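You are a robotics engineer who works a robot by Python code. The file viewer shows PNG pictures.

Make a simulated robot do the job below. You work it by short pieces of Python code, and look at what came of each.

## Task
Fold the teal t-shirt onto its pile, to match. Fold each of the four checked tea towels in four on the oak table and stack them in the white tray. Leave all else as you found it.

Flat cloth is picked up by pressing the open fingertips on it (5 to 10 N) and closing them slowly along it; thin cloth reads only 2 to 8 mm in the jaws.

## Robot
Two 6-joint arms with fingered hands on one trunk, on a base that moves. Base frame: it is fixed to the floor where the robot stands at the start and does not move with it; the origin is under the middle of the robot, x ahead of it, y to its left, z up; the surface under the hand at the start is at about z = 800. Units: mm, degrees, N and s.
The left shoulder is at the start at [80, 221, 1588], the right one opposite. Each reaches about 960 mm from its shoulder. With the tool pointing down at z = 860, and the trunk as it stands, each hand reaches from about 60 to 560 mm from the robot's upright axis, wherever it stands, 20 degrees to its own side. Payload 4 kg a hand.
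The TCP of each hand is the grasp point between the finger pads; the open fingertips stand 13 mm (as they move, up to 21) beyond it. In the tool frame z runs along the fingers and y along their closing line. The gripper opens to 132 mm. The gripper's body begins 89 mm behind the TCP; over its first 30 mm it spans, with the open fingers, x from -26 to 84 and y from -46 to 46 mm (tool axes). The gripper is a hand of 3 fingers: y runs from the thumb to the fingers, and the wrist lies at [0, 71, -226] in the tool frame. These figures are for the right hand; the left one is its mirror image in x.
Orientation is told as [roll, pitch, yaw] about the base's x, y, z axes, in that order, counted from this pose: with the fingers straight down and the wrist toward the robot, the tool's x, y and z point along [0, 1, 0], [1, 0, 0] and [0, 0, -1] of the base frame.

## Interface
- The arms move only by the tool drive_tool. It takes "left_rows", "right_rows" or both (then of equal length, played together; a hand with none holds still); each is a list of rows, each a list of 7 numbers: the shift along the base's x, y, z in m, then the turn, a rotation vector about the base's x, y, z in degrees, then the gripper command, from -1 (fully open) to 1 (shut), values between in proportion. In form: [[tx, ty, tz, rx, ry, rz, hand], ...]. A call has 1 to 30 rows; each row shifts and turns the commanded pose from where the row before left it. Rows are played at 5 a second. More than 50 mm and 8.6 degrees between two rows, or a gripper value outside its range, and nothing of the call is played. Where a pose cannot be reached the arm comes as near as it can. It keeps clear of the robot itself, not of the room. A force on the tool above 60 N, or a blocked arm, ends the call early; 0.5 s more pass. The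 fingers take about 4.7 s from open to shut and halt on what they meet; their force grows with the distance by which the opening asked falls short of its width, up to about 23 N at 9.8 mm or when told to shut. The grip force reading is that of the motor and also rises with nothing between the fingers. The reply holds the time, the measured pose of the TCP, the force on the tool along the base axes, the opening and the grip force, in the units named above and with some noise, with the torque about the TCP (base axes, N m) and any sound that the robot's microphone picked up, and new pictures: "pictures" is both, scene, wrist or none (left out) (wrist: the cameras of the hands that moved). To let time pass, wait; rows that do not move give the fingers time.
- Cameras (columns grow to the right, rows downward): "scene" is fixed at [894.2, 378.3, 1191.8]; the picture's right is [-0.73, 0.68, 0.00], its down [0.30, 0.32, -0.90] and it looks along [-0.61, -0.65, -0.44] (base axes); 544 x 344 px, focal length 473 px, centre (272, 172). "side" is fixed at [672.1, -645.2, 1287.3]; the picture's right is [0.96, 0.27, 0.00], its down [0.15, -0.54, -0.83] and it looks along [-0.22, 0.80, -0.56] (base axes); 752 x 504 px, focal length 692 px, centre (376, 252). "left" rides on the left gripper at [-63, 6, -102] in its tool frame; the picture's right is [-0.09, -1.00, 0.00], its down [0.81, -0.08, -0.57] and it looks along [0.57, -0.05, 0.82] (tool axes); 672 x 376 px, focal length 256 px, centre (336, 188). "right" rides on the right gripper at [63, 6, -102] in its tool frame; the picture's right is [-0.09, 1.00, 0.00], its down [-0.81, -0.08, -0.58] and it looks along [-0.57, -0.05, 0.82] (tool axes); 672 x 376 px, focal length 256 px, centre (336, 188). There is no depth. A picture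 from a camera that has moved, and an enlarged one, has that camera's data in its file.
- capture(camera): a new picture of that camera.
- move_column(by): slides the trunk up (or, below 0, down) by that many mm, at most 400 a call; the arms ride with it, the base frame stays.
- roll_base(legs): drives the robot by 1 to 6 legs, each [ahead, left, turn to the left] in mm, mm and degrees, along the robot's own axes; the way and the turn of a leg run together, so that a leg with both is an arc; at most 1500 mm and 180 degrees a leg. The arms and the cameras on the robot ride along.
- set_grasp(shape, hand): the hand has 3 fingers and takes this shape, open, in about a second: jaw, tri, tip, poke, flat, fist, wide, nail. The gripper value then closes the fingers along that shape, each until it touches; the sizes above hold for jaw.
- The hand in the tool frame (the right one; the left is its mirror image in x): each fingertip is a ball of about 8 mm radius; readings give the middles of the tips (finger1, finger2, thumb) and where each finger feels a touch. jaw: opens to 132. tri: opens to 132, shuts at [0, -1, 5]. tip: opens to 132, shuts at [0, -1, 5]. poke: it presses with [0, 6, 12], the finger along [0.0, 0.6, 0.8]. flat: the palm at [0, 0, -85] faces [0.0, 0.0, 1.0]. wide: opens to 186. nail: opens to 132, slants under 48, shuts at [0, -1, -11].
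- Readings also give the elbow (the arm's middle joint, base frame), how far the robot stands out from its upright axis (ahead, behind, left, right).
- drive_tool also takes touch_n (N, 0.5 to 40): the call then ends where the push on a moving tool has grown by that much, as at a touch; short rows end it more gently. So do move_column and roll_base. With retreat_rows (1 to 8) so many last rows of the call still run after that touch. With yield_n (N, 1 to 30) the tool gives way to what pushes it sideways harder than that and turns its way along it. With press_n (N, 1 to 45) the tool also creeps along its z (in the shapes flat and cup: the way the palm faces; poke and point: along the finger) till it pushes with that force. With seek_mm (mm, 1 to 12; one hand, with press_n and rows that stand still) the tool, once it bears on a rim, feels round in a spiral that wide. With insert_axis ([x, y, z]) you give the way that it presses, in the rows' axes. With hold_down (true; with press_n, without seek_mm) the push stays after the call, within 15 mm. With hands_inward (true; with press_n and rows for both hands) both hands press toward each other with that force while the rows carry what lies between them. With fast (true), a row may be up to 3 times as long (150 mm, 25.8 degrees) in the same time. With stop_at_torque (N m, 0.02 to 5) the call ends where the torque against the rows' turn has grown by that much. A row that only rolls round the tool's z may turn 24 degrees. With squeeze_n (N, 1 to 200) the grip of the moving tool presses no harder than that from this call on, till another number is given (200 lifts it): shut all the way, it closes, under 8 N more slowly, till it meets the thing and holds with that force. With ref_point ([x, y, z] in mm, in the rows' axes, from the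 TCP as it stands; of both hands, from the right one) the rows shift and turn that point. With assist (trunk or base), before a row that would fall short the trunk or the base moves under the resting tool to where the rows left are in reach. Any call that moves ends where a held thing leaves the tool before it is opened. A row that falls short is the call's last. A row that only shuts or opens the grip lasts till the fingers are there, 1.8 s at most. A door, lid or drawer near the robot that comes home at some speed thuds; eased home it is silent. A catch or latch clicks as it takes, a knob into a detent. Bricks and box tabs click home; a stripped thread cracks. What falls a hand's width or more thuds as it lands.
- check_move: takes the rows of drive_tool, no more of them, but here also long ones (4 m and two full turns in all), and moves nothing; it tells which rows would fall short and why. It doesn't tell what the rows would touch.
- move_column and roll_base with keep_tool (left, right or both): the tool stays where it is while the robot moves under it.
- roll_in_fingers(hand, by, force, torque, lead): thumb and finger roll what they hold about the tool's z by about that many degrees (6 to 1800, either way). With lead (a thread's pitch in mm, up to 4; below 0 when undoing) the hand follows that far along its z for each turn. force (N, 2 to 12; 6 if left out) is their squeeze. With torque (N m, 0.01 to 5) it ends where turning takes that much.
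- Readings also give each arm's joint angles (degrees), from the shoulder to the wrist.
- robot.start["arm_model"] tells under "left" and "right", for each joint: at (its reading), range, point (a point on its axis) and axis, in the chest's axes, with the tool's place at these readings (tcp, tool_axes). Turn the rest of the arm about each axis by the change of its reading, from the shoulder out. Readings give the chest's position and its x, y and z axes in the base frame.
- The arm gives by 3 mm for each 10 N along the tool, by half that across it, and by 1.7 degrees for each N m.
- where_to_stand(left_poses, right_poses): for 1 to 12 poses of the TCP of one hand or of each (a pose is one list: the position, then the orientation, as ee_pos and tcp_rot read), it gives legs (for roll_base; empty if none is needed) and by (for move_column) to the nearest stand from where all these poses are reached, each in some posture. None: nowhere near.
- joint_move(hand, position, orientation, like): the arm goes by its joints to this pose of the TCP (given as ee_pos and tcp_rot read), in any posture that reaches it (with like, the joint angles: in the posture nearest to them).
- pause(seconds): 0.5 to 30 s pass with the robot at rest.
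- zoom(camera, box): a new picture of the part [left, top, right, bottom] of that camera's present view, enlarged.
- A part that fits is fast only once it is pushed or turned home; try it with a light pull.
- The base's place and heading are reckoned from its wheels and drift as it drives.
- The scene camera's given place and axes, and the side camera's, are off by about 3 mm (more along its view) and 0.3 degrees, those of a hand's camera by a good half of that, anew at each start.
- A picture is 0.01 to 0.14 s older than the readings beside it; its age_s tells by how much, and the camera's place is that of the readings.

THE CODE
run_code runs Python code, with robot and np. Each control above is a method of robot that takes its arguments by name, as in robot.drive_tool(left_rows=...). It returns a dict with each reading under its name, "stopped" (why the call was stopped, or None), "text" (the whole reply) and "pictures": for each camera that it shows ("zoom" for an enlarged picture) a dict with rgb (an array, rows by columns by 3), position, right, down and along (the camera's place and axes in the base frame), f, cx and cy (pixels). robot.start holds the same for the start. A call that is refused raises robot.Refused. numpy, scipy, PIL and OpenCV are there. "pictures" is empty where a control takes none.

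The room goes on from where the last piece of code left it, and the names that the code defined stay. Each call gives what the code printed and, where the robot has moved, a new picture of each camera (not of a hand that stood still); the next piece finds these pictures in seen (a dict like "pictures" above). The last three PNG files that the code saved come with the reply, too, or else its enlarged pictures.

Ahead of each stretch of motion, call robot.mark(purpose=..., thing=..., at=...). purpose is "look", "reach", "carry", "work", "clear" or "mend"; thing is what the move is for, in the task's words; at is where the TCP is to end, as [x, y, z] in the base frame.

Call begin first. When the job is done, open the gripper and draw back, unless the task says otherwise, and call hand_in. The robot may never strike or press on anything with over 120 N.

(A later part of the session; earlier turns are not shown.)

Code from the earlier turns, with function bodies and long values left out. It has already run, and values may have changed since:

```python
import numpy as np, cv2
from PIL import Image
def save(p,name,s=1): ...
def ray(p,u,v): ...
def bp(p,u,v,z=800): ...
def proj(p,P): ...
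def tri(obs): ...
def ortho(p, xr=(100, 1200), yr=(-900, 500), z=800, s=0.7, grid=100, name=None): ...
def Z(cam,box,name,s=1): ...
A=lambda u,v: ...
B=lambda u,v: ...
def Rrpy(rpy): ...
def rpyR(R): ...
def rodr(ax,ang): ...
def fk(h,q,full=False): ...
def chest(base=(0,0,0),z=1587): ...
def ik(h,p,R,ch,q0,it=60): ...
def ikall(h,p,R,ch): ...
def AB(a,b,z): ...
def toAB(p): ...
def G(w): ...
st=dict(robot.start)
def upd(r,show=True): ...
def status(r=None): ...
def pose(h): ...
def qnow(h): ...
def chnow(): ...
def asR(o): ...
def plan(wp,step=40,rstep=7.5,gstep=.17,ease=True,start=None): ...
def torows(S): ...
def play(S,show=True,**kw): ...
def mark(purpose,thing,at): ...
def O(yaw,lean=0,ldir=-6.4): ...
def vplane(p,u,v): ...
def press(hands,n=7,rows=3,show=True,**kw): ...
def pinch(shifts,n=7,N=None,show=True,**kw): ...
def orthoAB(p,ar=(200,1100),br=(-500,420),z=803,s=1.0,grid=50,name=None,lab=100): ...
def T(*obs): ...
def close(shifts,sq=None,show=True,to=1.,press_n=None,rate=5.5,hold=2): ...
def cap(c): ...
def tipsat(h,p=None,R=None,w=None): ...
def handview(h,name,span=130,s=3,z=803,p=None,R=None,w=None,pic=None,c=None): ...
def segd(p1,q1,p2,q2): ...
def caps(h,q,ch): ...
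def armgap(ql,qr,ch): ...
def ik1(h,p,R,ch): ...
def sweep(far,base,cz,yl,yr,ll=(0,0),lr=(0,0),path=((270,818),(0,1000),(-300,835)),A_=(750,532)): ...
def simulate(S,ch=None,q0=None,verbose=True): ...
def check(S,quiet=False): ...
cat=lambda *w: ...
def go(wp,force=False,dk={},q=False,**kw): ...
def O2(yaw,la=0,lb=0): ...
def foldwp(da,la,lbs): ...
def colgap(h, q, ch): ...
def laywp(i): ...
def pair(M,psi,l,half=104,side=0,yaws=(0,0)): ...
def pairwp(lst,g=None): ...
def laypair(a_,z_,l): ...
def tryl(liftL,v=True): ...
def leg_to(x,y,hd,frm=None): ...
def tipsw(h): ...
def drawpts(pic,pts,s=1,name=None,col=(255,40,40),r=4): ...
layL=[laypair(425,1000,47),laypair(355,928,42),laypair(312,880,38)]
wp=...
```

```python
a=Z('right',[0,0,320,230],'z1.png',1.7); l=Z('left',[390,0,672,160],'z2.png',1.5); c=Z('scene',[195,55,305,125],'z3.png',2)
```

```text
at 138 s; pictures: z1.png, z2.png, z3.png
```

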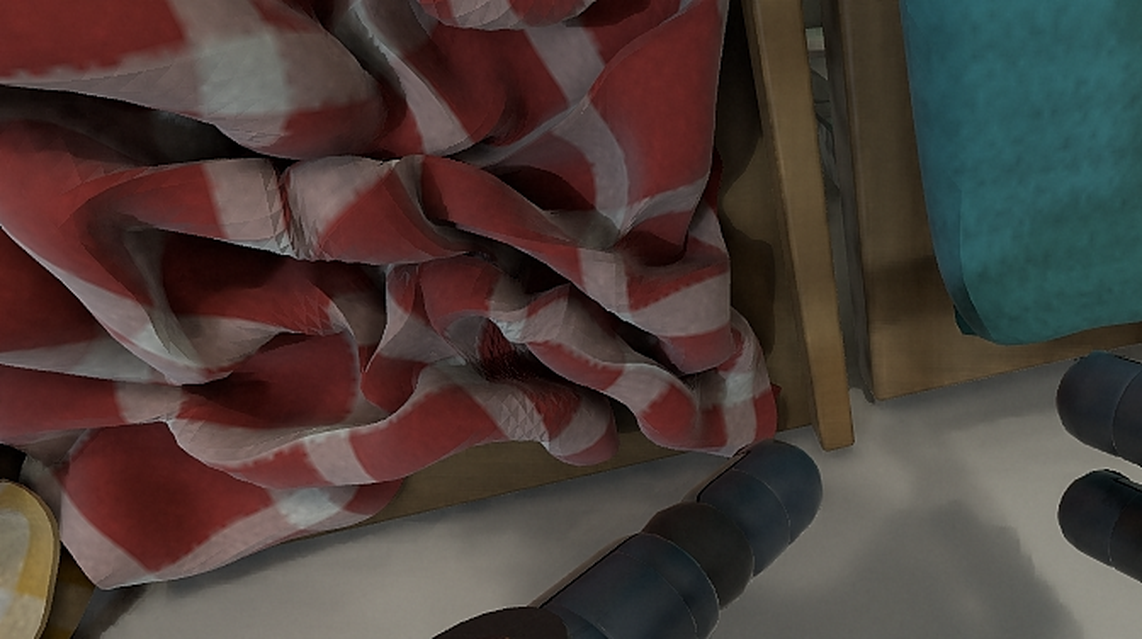

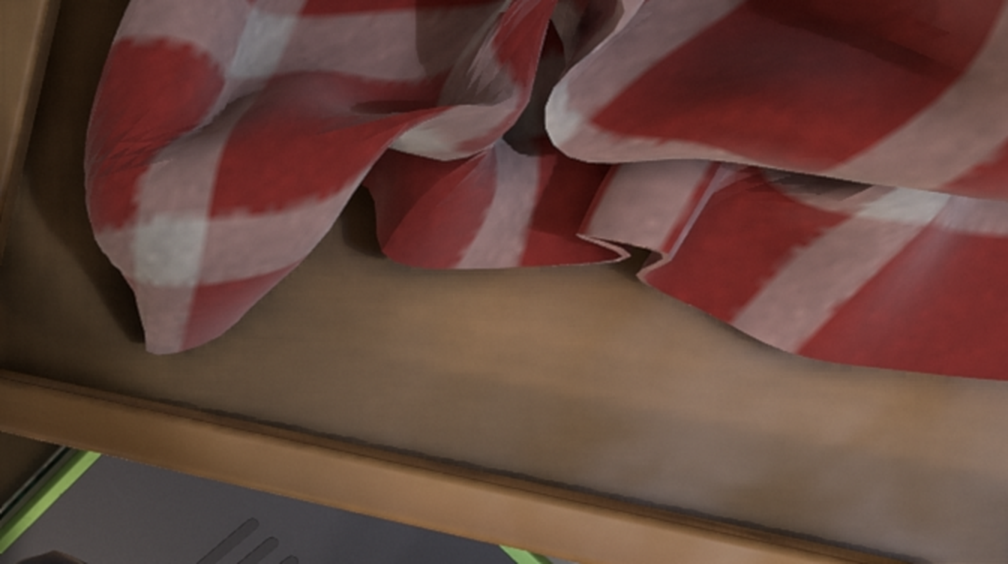

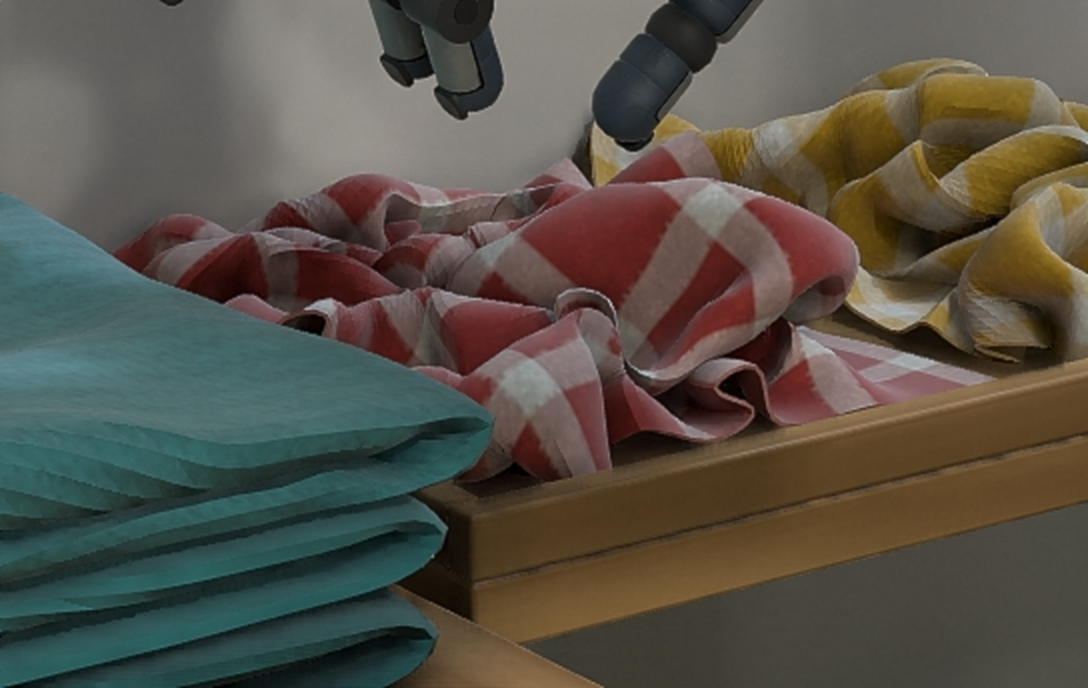

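```python
def REL(x,y,z,base=None):
    b=base or st['robot x, y, heading']; c,s=np.cos(np.radians(b[2])),np.sin(np.radians(b[2]))
    return np.array([b[0]+c*x-s*y,b[1]+s*x+c*y,z])
def ORL(yaw,lf=0,ll=0,base=None):
    hd=(base or st['robot x, y, heading'])[2]; return O(yaw+hd,np.hypot(lf,ll),hd+np.degrees(np.arctan2(ll,lf)))
def baseAB(a,b,hd): p=AB(a,b,0); return (float(p[0]),float(p[1]),hd)
BS=baseAB(90,-50,-96.4); print(BS,leg_to(*BS))
mark('reach','red checked tea towel',AB(110,-400,1000))
r=upd(robot.roll_base(legs=[leg_to(*BS)]))
wp={'left':[(REL(340,-60,970),ORL(-25,28),G(90)),(AB(105,-410,1000),ORL(-90,0),-1.)],
    'right':[(REL(380,-320,970),ORL(60,12),G(90)),(AB(-200,-410,1000),ORL(90,0),-1.)]}
S_=plan(wp); simulate(S_); check(S_)
```

```text
(83.86566611413741, -59.72059985659911, -96.4) [-90.02757627719681, 115.67083862276783, -60.2]
t 140.8 stopped None base [88.5, -54.0, -95.3] chest [85.4, -57.4, 1587.6]
  left [-87.9, -335.1, 930.3] [-9.5, -19.7, -61.8] F [-0.5, 0.2, 0.9] w 42.1 gf 0.0 q [-61.   1.  87.  20. -79.  88.]
  right [-273.6, -428.3, 931.3] [-9.2, -20.0, -61.8] F [0.9, 0.5, 0.3] w 41.4 gf 0.0 q [ 14. -11. 100. -20. -96. -44.]
left n 18 maxerr 34.1@15 qmin [ -61.   -4.   86.  -32. -115.  -58.] qmax [-43.   2. 100.  20. -79.  88.] dq 10 elbow z 1211
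right n 18 maxerr 0.2@10 qmin [  1. -15.  99. -40. -98. -96.] qmax [ 14. -11. 113. -20. -95. -44.] dq 3 elbow z 1212
  arm gap 31@0
left hand would fall short: row 10, 11, 12, 13, 14, 15, 16, 17 (row 10: joint 5 at its end (1 is at the shoulder); short by 10.0 mm and 8.0 degrees; no clear posture reaches the last pose from here; it does with the base -200.0 mm ahead and 0.0 to the left; it does with the tool turned by [-10.0, 12.0, 0.0] degrees about the base axes; with assist the robot looks for a place from which the rows are in reach)
at 141 s; pictures: scene, right, left, side
```

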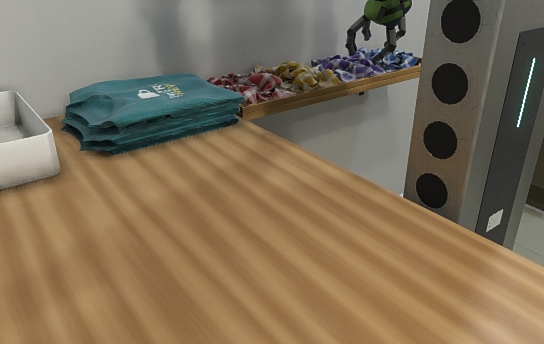

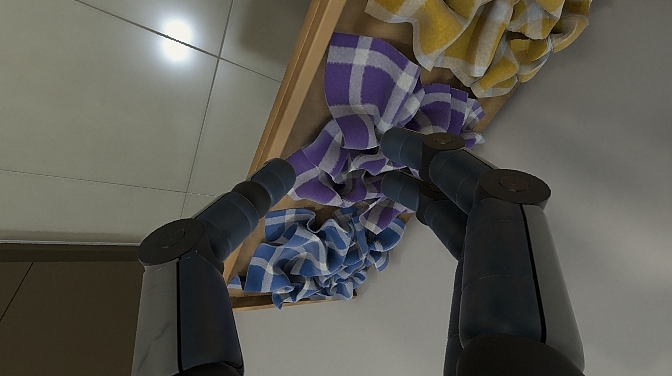

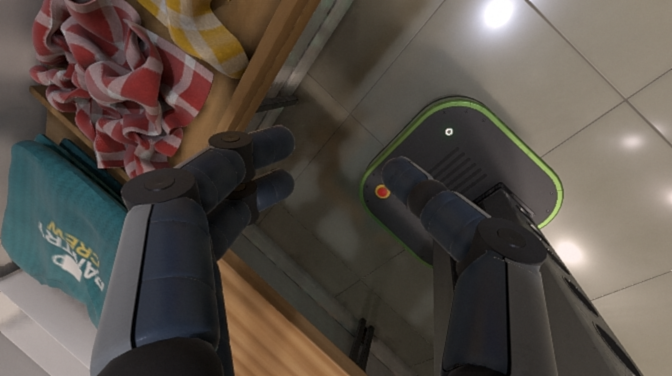

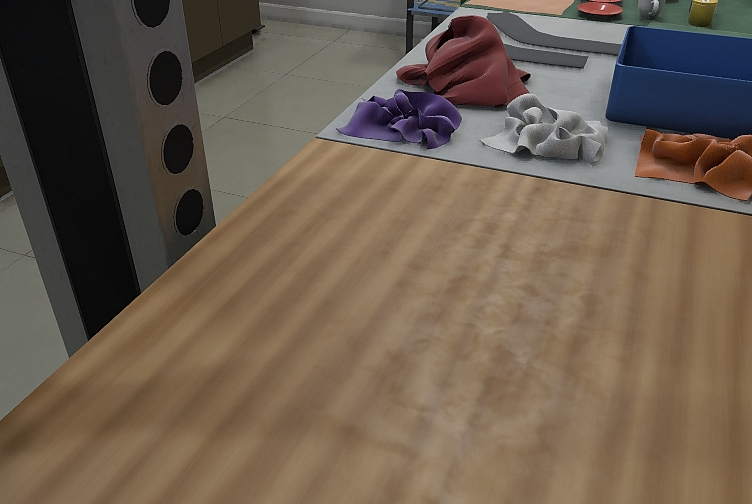

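```python
def Zb(cam,box,name,s=1.6,gain=1.4,grid=True):
    p=robot.zoom(camera=cam,box=box)['pictures']['zoom']
    im=np.clip(np.asarray(p['rgb']).astype(float)*gain,0,255).astype(np.uint8)
    im=cv2.resize(im,None,fx=s,fy=s,interpolation=cv2.INTER_CUBIC)
    Image.fromarray(im).save(name)
    q=dict(p); q['rgb']=im; q['f']=p['f']*s; q['cx']=p['cx']*s; q['cy']=p['cy']*s
    return q
l=Zb('left',[0,0,320,180],'z1.png',1.8)
vP=Zb('right',[270,20,510,240],'z2.png',1.8)
vB=Zb('right',[215,190,425,315],'z3.png',1.8)
```

```text
at 141 s; pictures: z1.png, z2.png, z3.png
```

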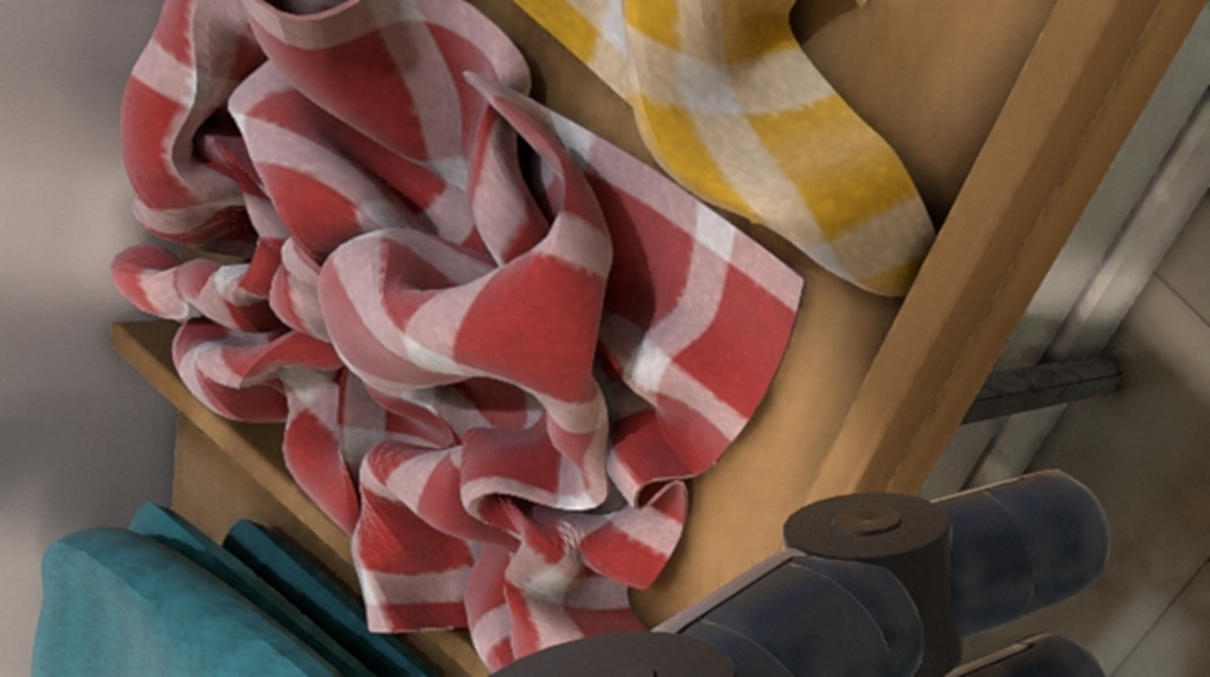

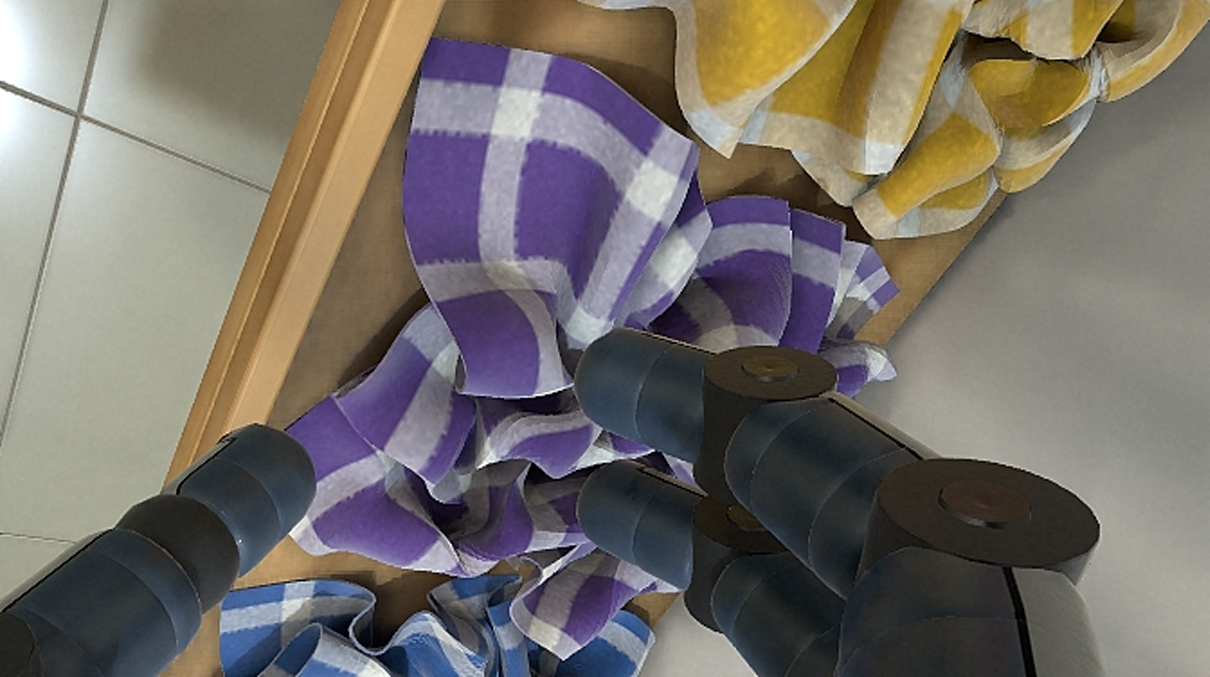

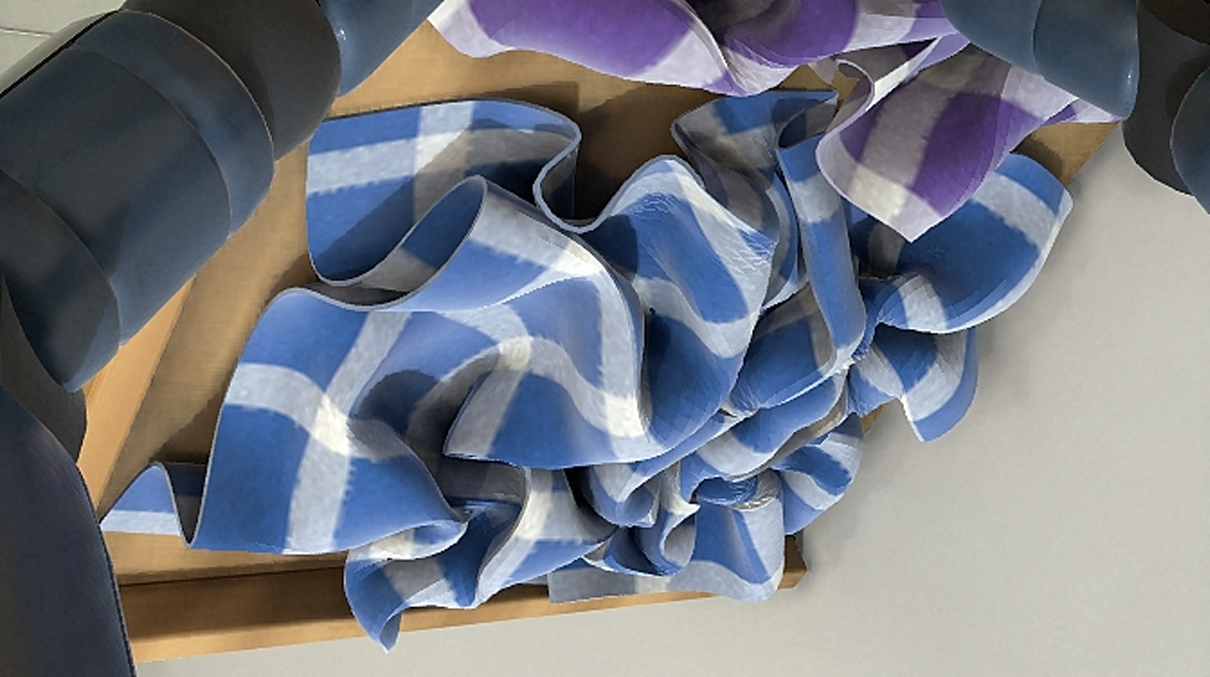

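```python
VIEW1={k:seen[k] for k in ('left','right','scene')}
A1=orthoAB(seen['left'],ar=(-150,300),br=(-760,-350),z=803,s=1.6); A2=orthoAB(seen['right'],ar=(-750,-50),br=(-760,-350),z=803,s=1.6*450/700)
Image.fromarray(np.hstack([A1,A2[:A1.shape[0]] if A2.shape[0]>=A1.shape[0] else np.pad(A2,((0,A1.shape[0]-A2.shape[0]),(0,0),(0,0)))])).save('o1.png')
print('R1',toAB(bp(l,803,279,803)))
c=Zb('scene',[195,55,305,125],'z3.png',2)
l2=Zb('left',[70,110,230,200],'z2.png',1.5)
print('rim end',T((l,112,323),(c,0,0)) if 0 else '')
```

```text
R1 [  32.  -504.8  803. ]
rim end
at 141 s; pictures: o1.png, z3.png, z2.png
```

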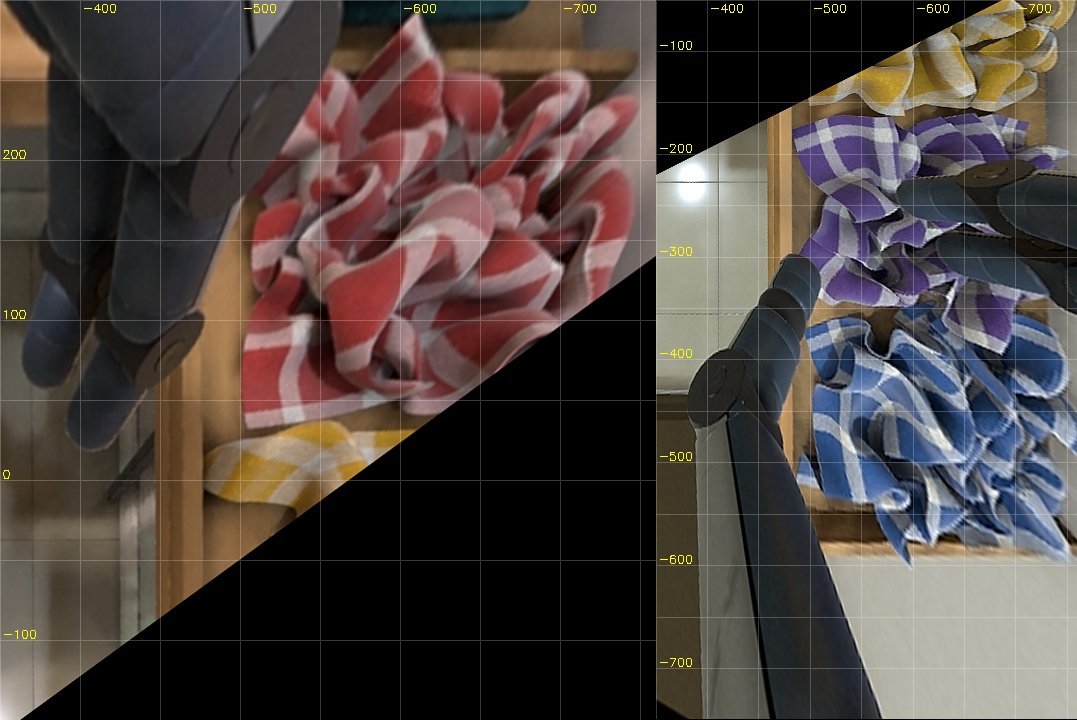

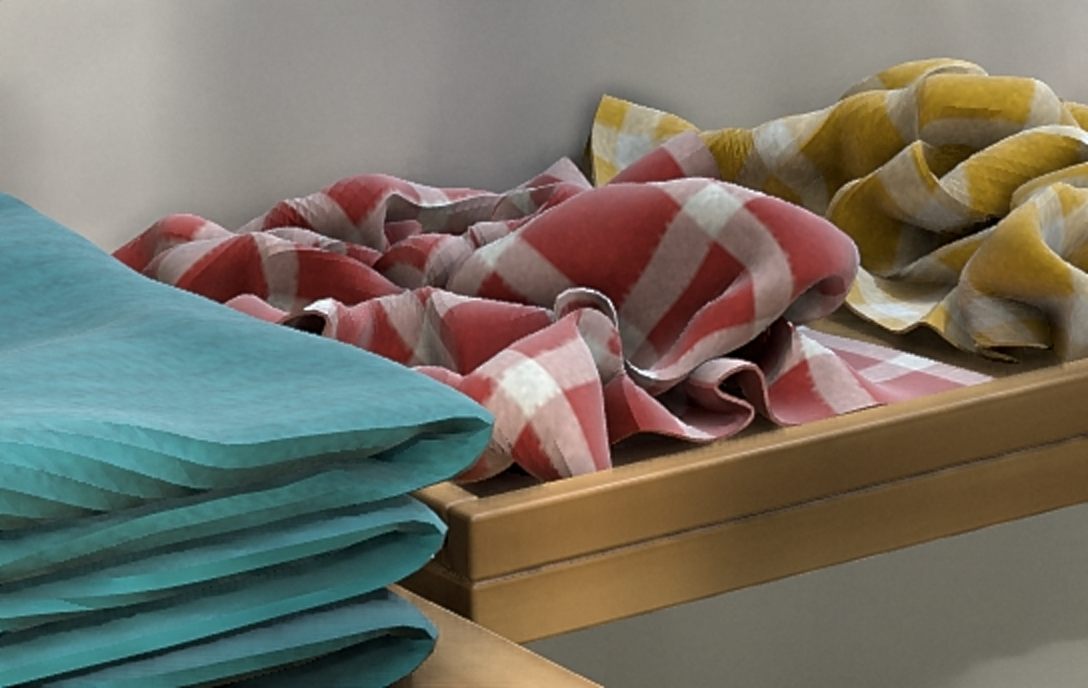

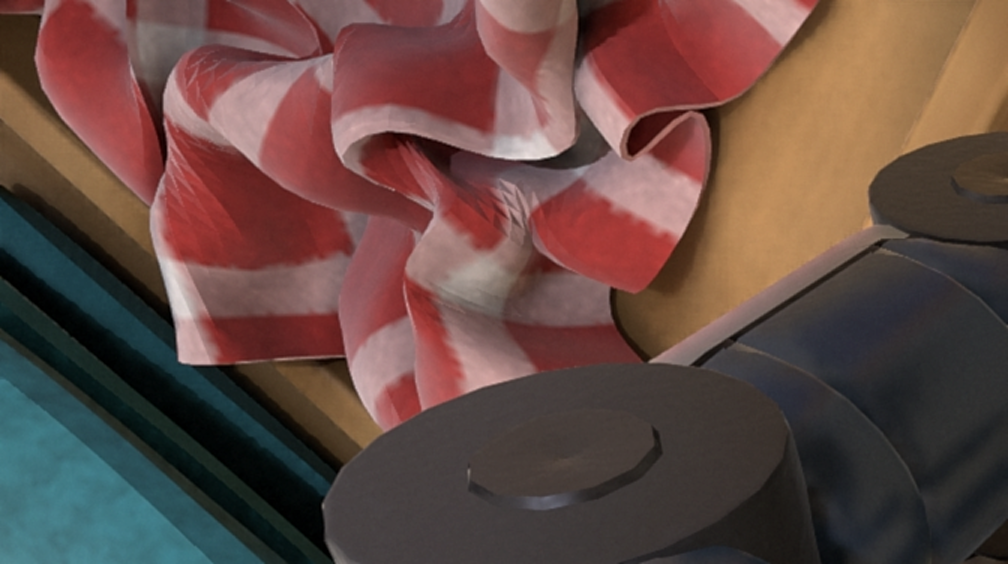

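```python
def OA(yaw,la=0,lb=0): return O2(yaw-6.4,la,lb)   # yaw in the table frame
wp={'left':[(AB(100,-380,965),OA(-90,0,-30),G(60)),(AB(255,-420,950),OA(-130,-5,-12),None),(AB(290,-455,930),OA(-150,-10,-5),None)],
    'right':[(AB(-130,-470,950),OA(-40,0,-12),G(54)),(AB(10,-510,920),OA(-22,0,-3),None),(AB(68,-526,875),OA(-20,0,0),None)]}
S_=plan(wp); simulate(S_); check(S_)
```

```text
left n 14 maxerr 0.5@10 qmin [ -61.  -14.   86.  -23. -115.  -56.] qmax [ -8.   2. 107.  20. -79.  88.] dq 14 elbow z 1211
right n 14 maxerr 0.1@13 qmin [ -31.  -11.   42.  -29. -112.  -44.] qmax [ 14.  25. 100. -20. -96. -36.] dq 11 elbow z 1211
  arm gap 28@14
every row is in reach
at 141 s; pictures: scene, side
```

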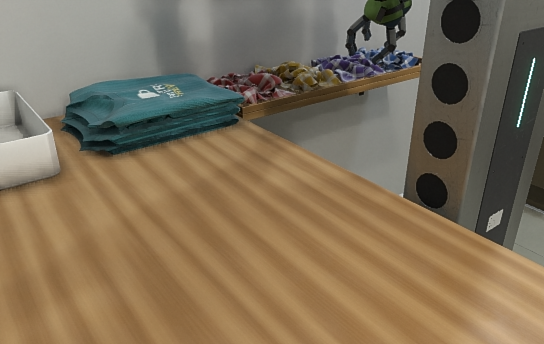

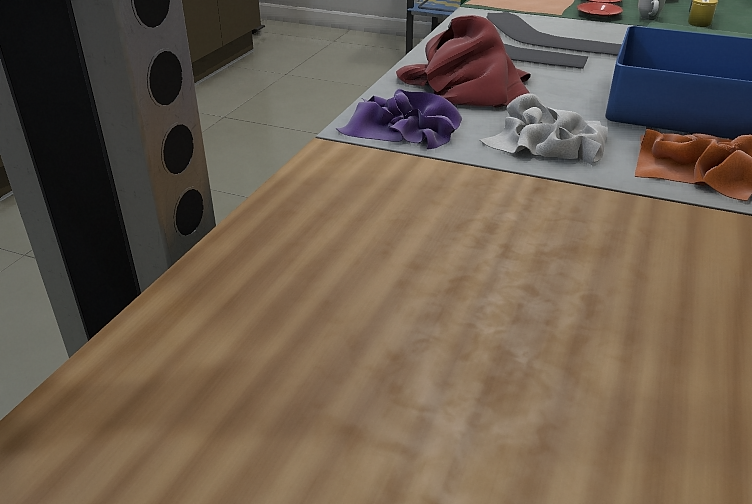

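```python
mark('reach','red checked tea towel',AB(68,-526,816))
r=go(wp,q=True)
check(plan({'right':[(AB(68,-526,812),None,None)]}))
handview('right','o2.png',span=130,s=3,z=803)
l=Zb('left',[60,0,420,200],'z1.png',1.6)
```

```text
t 144.9 stopped None base [88.5, -54.0, -95.3] chest [86.3, -59.6, 1587.6]
  left [237.7, -485.6, 929.3] [-0.7, -11.0, -156.4] F [-0.2, -0.1, 0.4] w 59.4 gf 0.0 q [  -8.   -4.   93.  -23. -106.  -56.]
  right [9.0, -531.3, 874.2] [0.0, -0.1, -26.5] F [0.2, 0.0, 0.2] w 53.6 gf 0.0 q [ -31.   24.   44.  -24. -101.  -36.]
    left joints allow a turn about the tool's z of [110.0, -20.0]
    right joints allow a turn about the tool's z of [220.0, -130.0]
right hand would fall short: row 2, 3 (row 2: the arm is stretched; short by 9.0 mm and 0.0 degrees; the last pose is in reach with the trunk moved by -100.0 mm; with assist the robot looks for a place from which the rows are in reach)
at 145 s; pictures: scene, right, left, side, o2.png, z1.png
```

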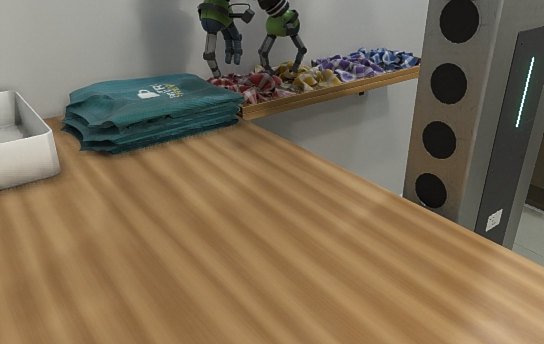

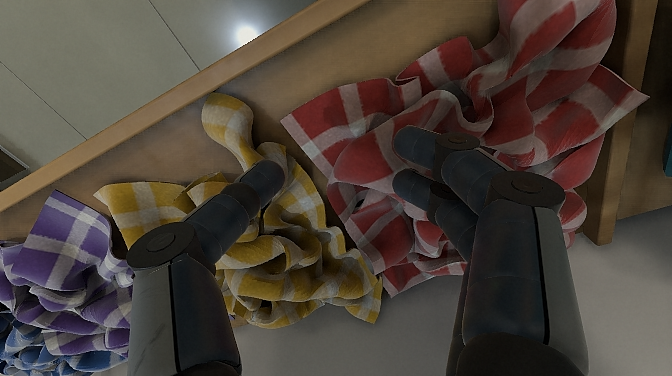

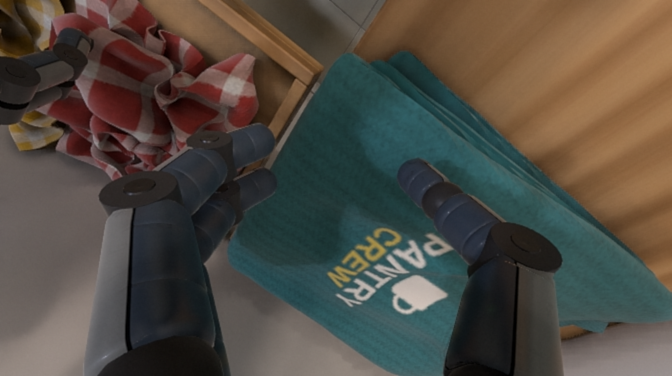

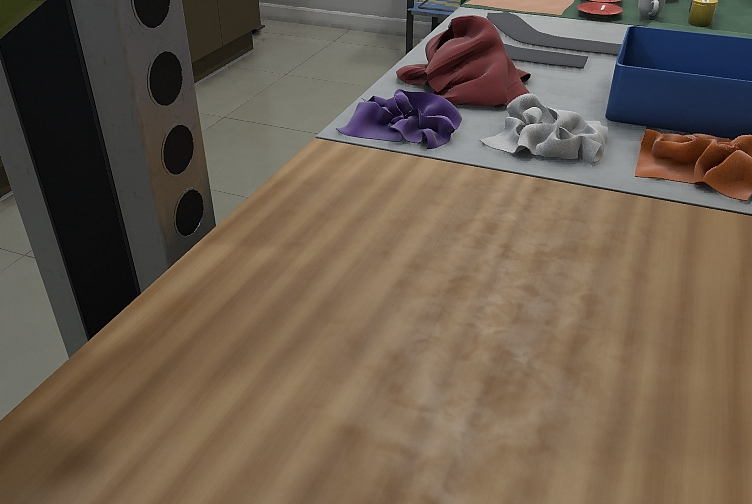

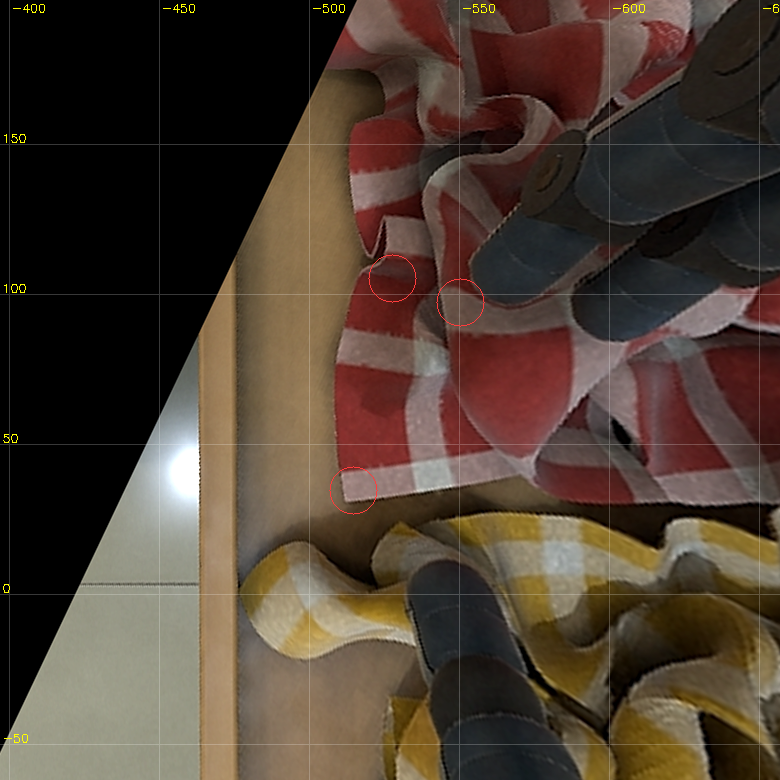

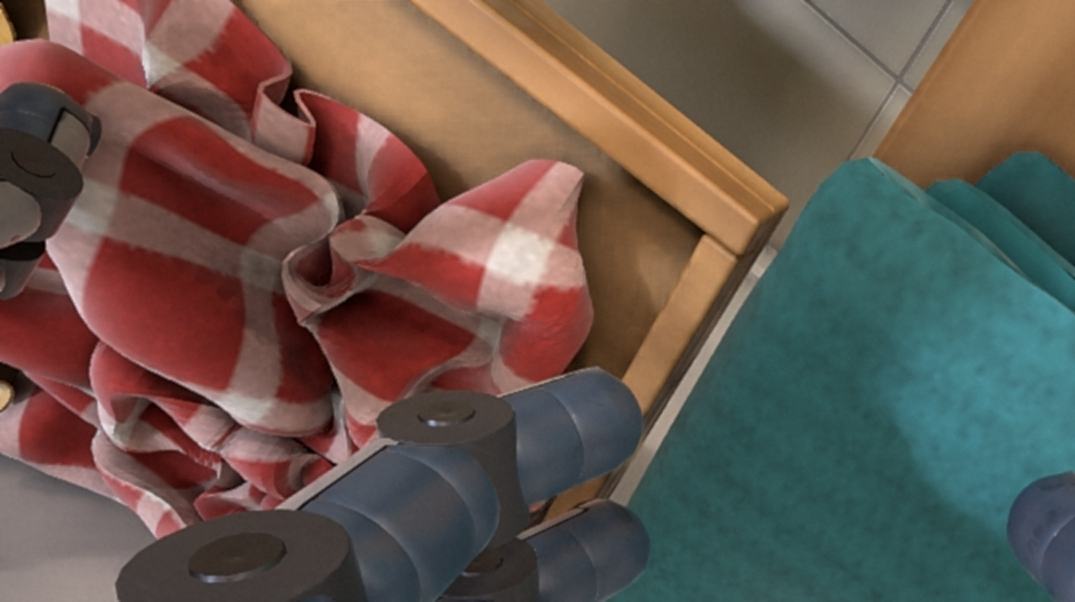

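```python
rr=Zb('right',[250,0,670,235],'z2.png',1.7)
print('R1',T((VIEW1['left'],803/1.8/2.1,279/1.8/2.1),(seen['right'],280,121)))
print('R2',T((l,583,176),(c,583,480)), 'cross',T((l,520,255),(c,527,380)))
print('rim corner',T((l,787,203),(c,472,517)))
r=upd(robot.move_column(by=-60,keep_tool='both'))
```

```text
R1 (array([  32.4, -509.6,  802.4]), [(-2.0, -2.6), (-0.2, -4.3)])
R2 (array([ 195.9, -478.9,  814.3]), [(-6.3, -12.1), (-12.2, 0.8)]) cross (array([ 198.1, -498.7,  836.8]), [(-4.5, -8.1), (-8.2, 0.0)])
rim corner (array([ 248.2, -448.3,  823.4]), [(-2.1, -6.1), (-6.0, -0.4)])
t 146.5 stopped None base [88.5, -54.0, -95.3] chest [86.2, -59.4, 1527.8]
  left [236.9, -486.1, 928.3] [-0.7, -11.0, -156.4] F [-0.3, -0.1, 0.3] w 59.4 gf 0.1 q [  -8.   -5.  103.  -25. -115.  -60.]
  right [8.8, -531.5, 874.3] [-0.1, -0.1, -26.5] F [-0.2, 0.1, -0.2] w 53.6 gf 0.0 q [ -31.   20.   62.  -26. -113.  -41.]
at 147 s; pictures: scene, side, z2.png
```

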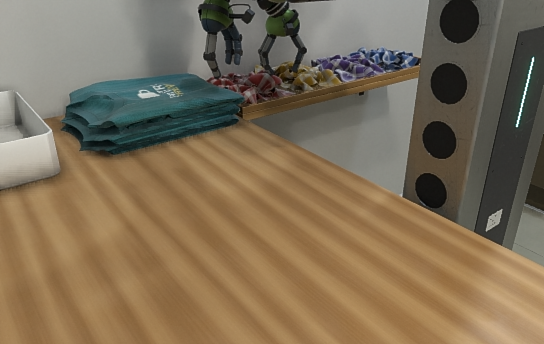

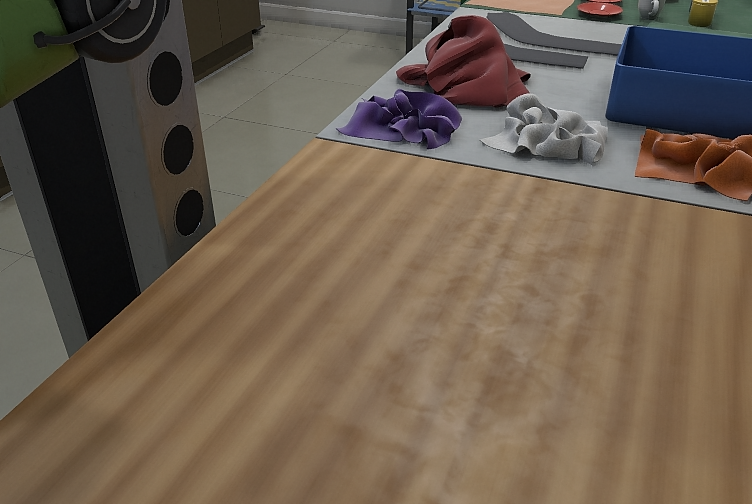

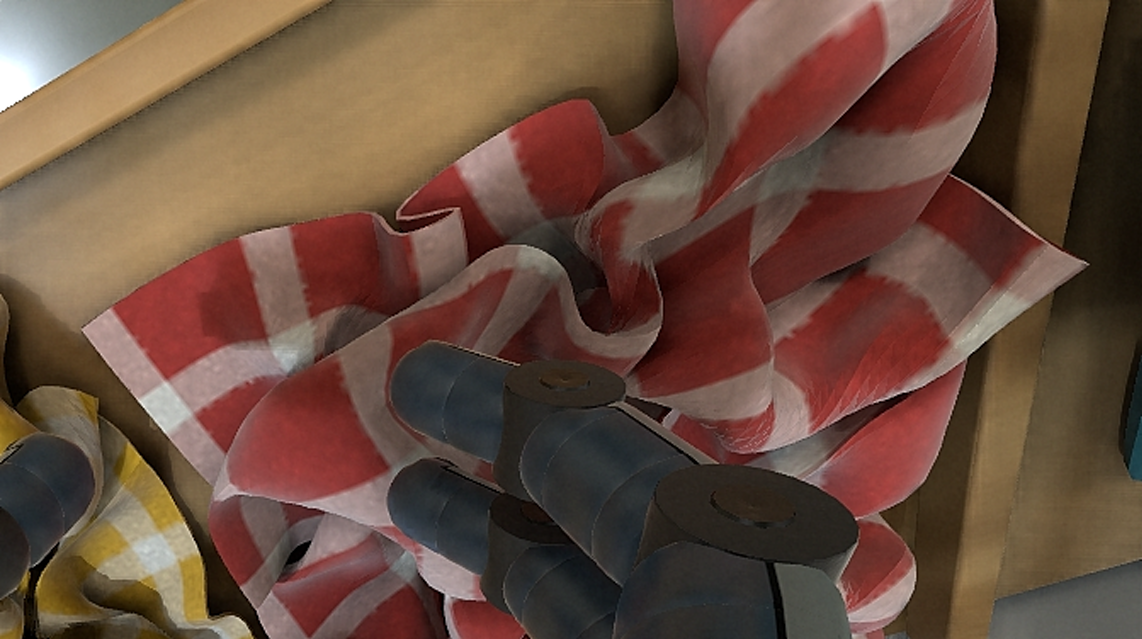

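```python
V=VIEW1['left']; k=1.8*2.1
def v1(u,v): return (V,u/k,v/k+ (0 if 1 else 0))
lz=dict(V); 
print(VIEW1['left']['f'], )
print('R3',T((V,369/k,631/k),(rr,1087,264)))
print('R3 cross',T((V,362/k,585/k),(rr,1005,318)))
print('edge',T((V,465/k,628/k),(rr,985,200)))
print('rim',toAB(bp(rr,1030,130,823)),toAB(bp(rr,1080,130,823)))
l=Zb('left',[130,60,330,260],'z1.png',1.6)
```

```text
256.5
R3 (array([ 223. , -569.1,  843.2]), [(-2.0, -2.0), (8.7, -17.7)])
R3 cross (array([ 213.8, -579.1,  839.1]), [(-1.4, -1.2), (3.5, -9.9)])
edge (array([ 228. , -564.3,  815.3]), [(-2.0, -2.6), (10.7, -20.7)])
rim [ 226.4 -552.3  823. ] [ 235.2 -556.5  823. ]
at 147 s; pictures: z1.png
```

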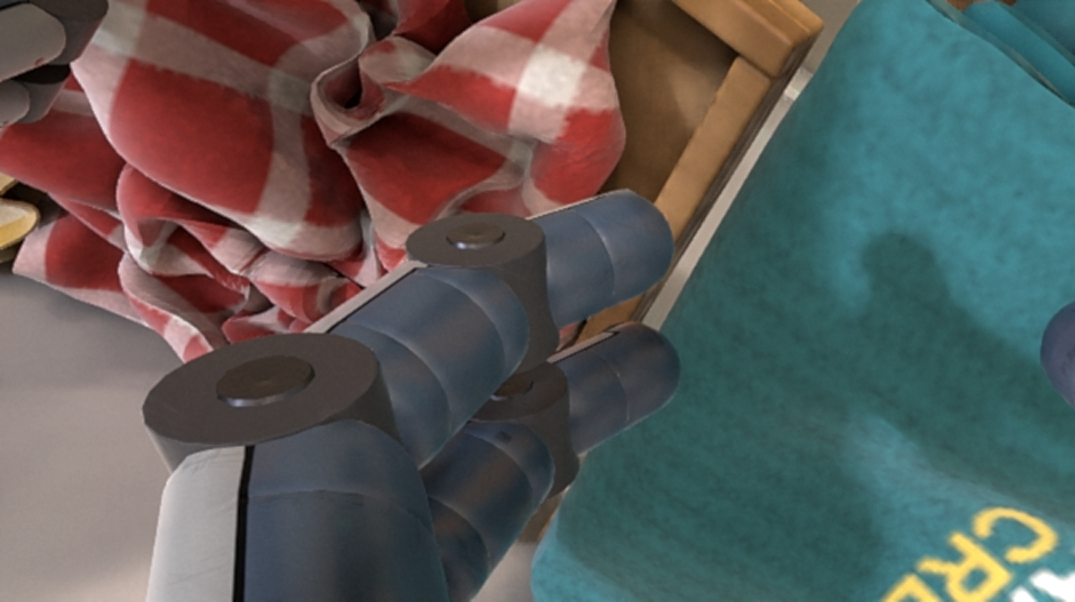

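```python
mark('reach','red checked tea towel',AB(70,-524,815))
r=go({'right':[(AB(69,-522,845),OA(-10),G(47)),(AB(70,-524,818),OA(-10),None)]},step=22,q=True,dk=dict(show=False))
press(['right'],7,rows=4)
handview('right','o2.png',span=90,s=3.5,z=803)
```

```text
t 148.9 stopped None base [88.5, -54.0, -95.3] chest [86.4, -58.2, 1527.9]
  left [237.3, -485.2, 928.5] [-0.7, -11.0, -156.4] F [-0.8, -0.1, 0.1] w 59.4 gf 0.1 q [  -8.   -5.  103.  -25. -115.  -60.]
  right [11.2, -529.0, 816.8] [0.0, -0.2, -16.3] F [-0.2, 2.0, 6.9] w 47.5 gf 0.1 q [-32.  22.  48. -28. -99. -44.]
    left_mean force [-0.58, -0.18, 0.28]
    right_mean force [-0.1, 1.02, 3.75]
    right joints allow a turn about the tool's z of [230.0, -120.0]
at 149 s; pictures: scene, right, side, o2.png
```

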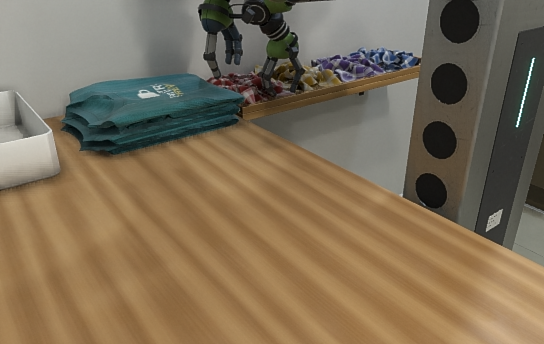

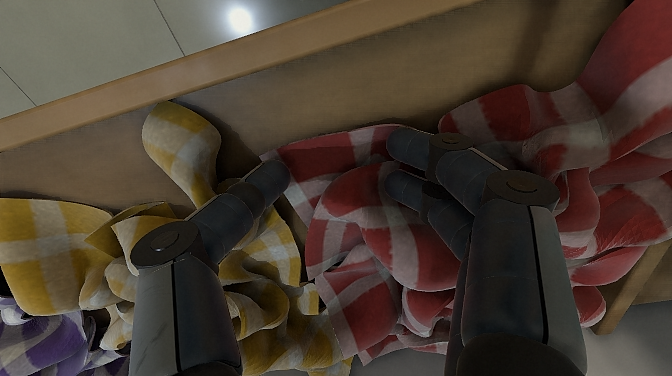

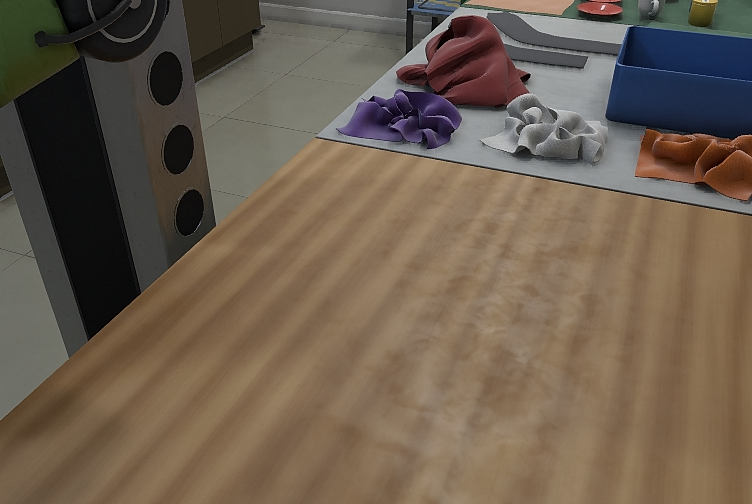

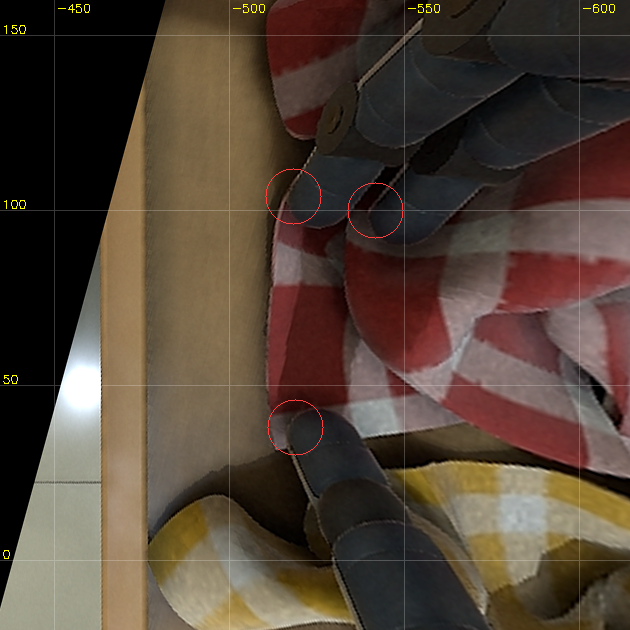

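```python
mark('mend','red checked tea towel',AB(70,-517,815))
r=go({'right':[(AB(70,-519,838),OA(-3),None),(AB(70,-512,836),OA(10),None),(AB(70,-517,818),OA(11),None)]},step=16,q=True,dk=dict(show=False))
press(['right'],7,rows=4)
rr=Zb('right',[220,70,520,238],'z2.png',1.5)
```

```text
t 151.6 stopped None base [88.5, -53.9, -95.3] chest [86.4, -58.0, 1527.9]
  left [237.3, -485.3, 928.4] [-0.7, -11.0, -156.4] F [-0.8, -0.1, 0.3] w 59.4 gf 0.0 q [  -8.   -5.  103.  -25. -115.  -60.]
  right [11.9, -521.0, 815.2] [0.2, 0.1, 4.4] F [-0.3, 2.4, 9.0] w 48.4 gf 0.0 q [-35.  17.  56. -36. -92. -60.]
    left_mean force [-0.77, -0.11, 0.69]
    right_mean force [0.07, 1.13, 5.49]
    right joints allow a turn about the tool's z of [250.0, -100.0]
at 152 s; pictures: scene, right, side, z2.png
```

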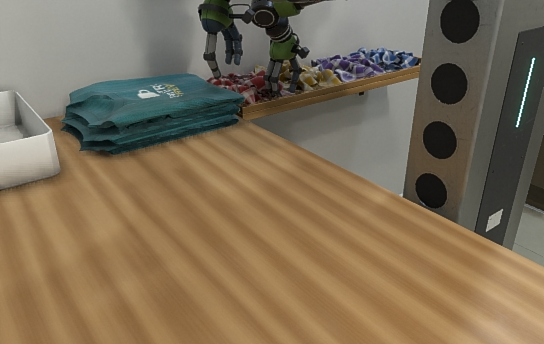

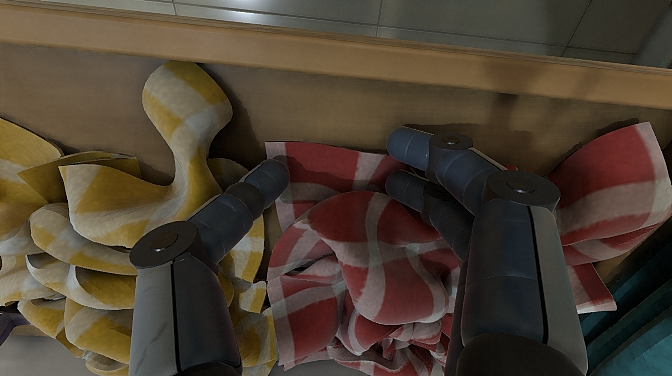

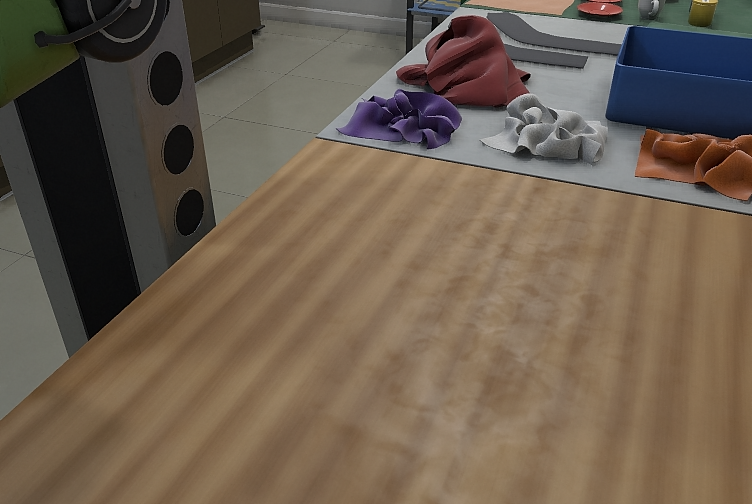

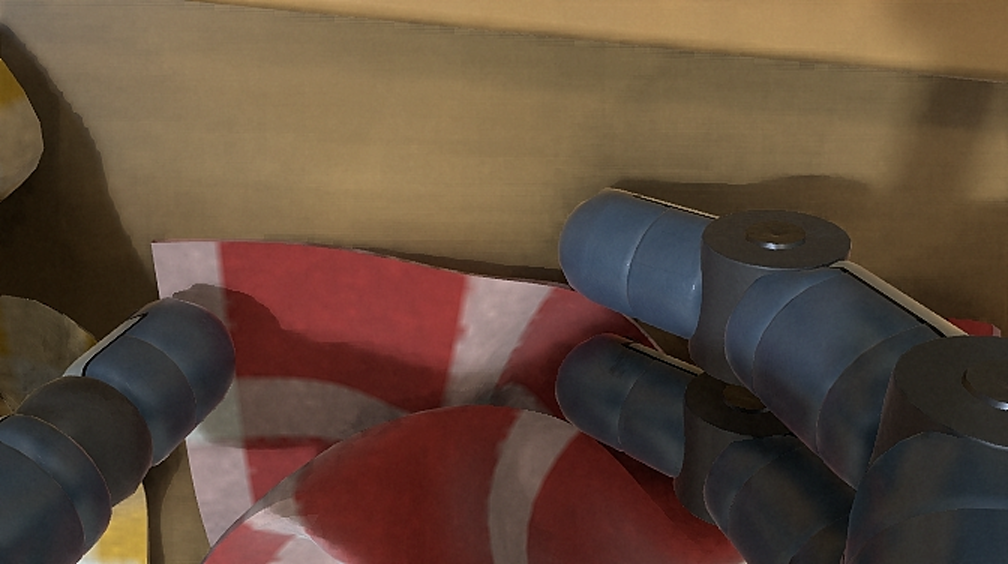

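```python
mark('work','red checked tea towel',AB(66,-502,815))
r=close({'right':AB(-4,15,0)},sq=11,press_n=7)
rr=Zb('right',[220,70,520,238],'z2.png',1.5)
```

```text
t 154.5 stopped None base [88.5, -54.0, -95.3] chest [86.5, -58.4, 1527.9]
  left [237.4, -485.5, 928.4] [-0.7, -11.0, -156.4] F [-0.8, -0.2, 0.6] w 59.4 gf 0.1 q [  -8.   -5.  103.  -25. -115.  -60.]
  right [9.4, -507.1, 812.5] [-0.1, 0.1, 4.4] F [1.3, -1.6, 8.3] w 7.2 gf 10.9 q [-35.  14.  59. -36. -92. -60.]
    left_mean force [-0.82, -0.24, 0.59]
    right_mean force [0.69, -1.59, 6.91]
    right joints allow a turn about the tool's z of [250.0, -100.0]
  tips right [[11.9, 4.1, 1.0], [-12.6, 6.6, 2.2], [0.6, -5.9, 1.1]]
at 155 s; pictures: scene, right, side, z2.png
```

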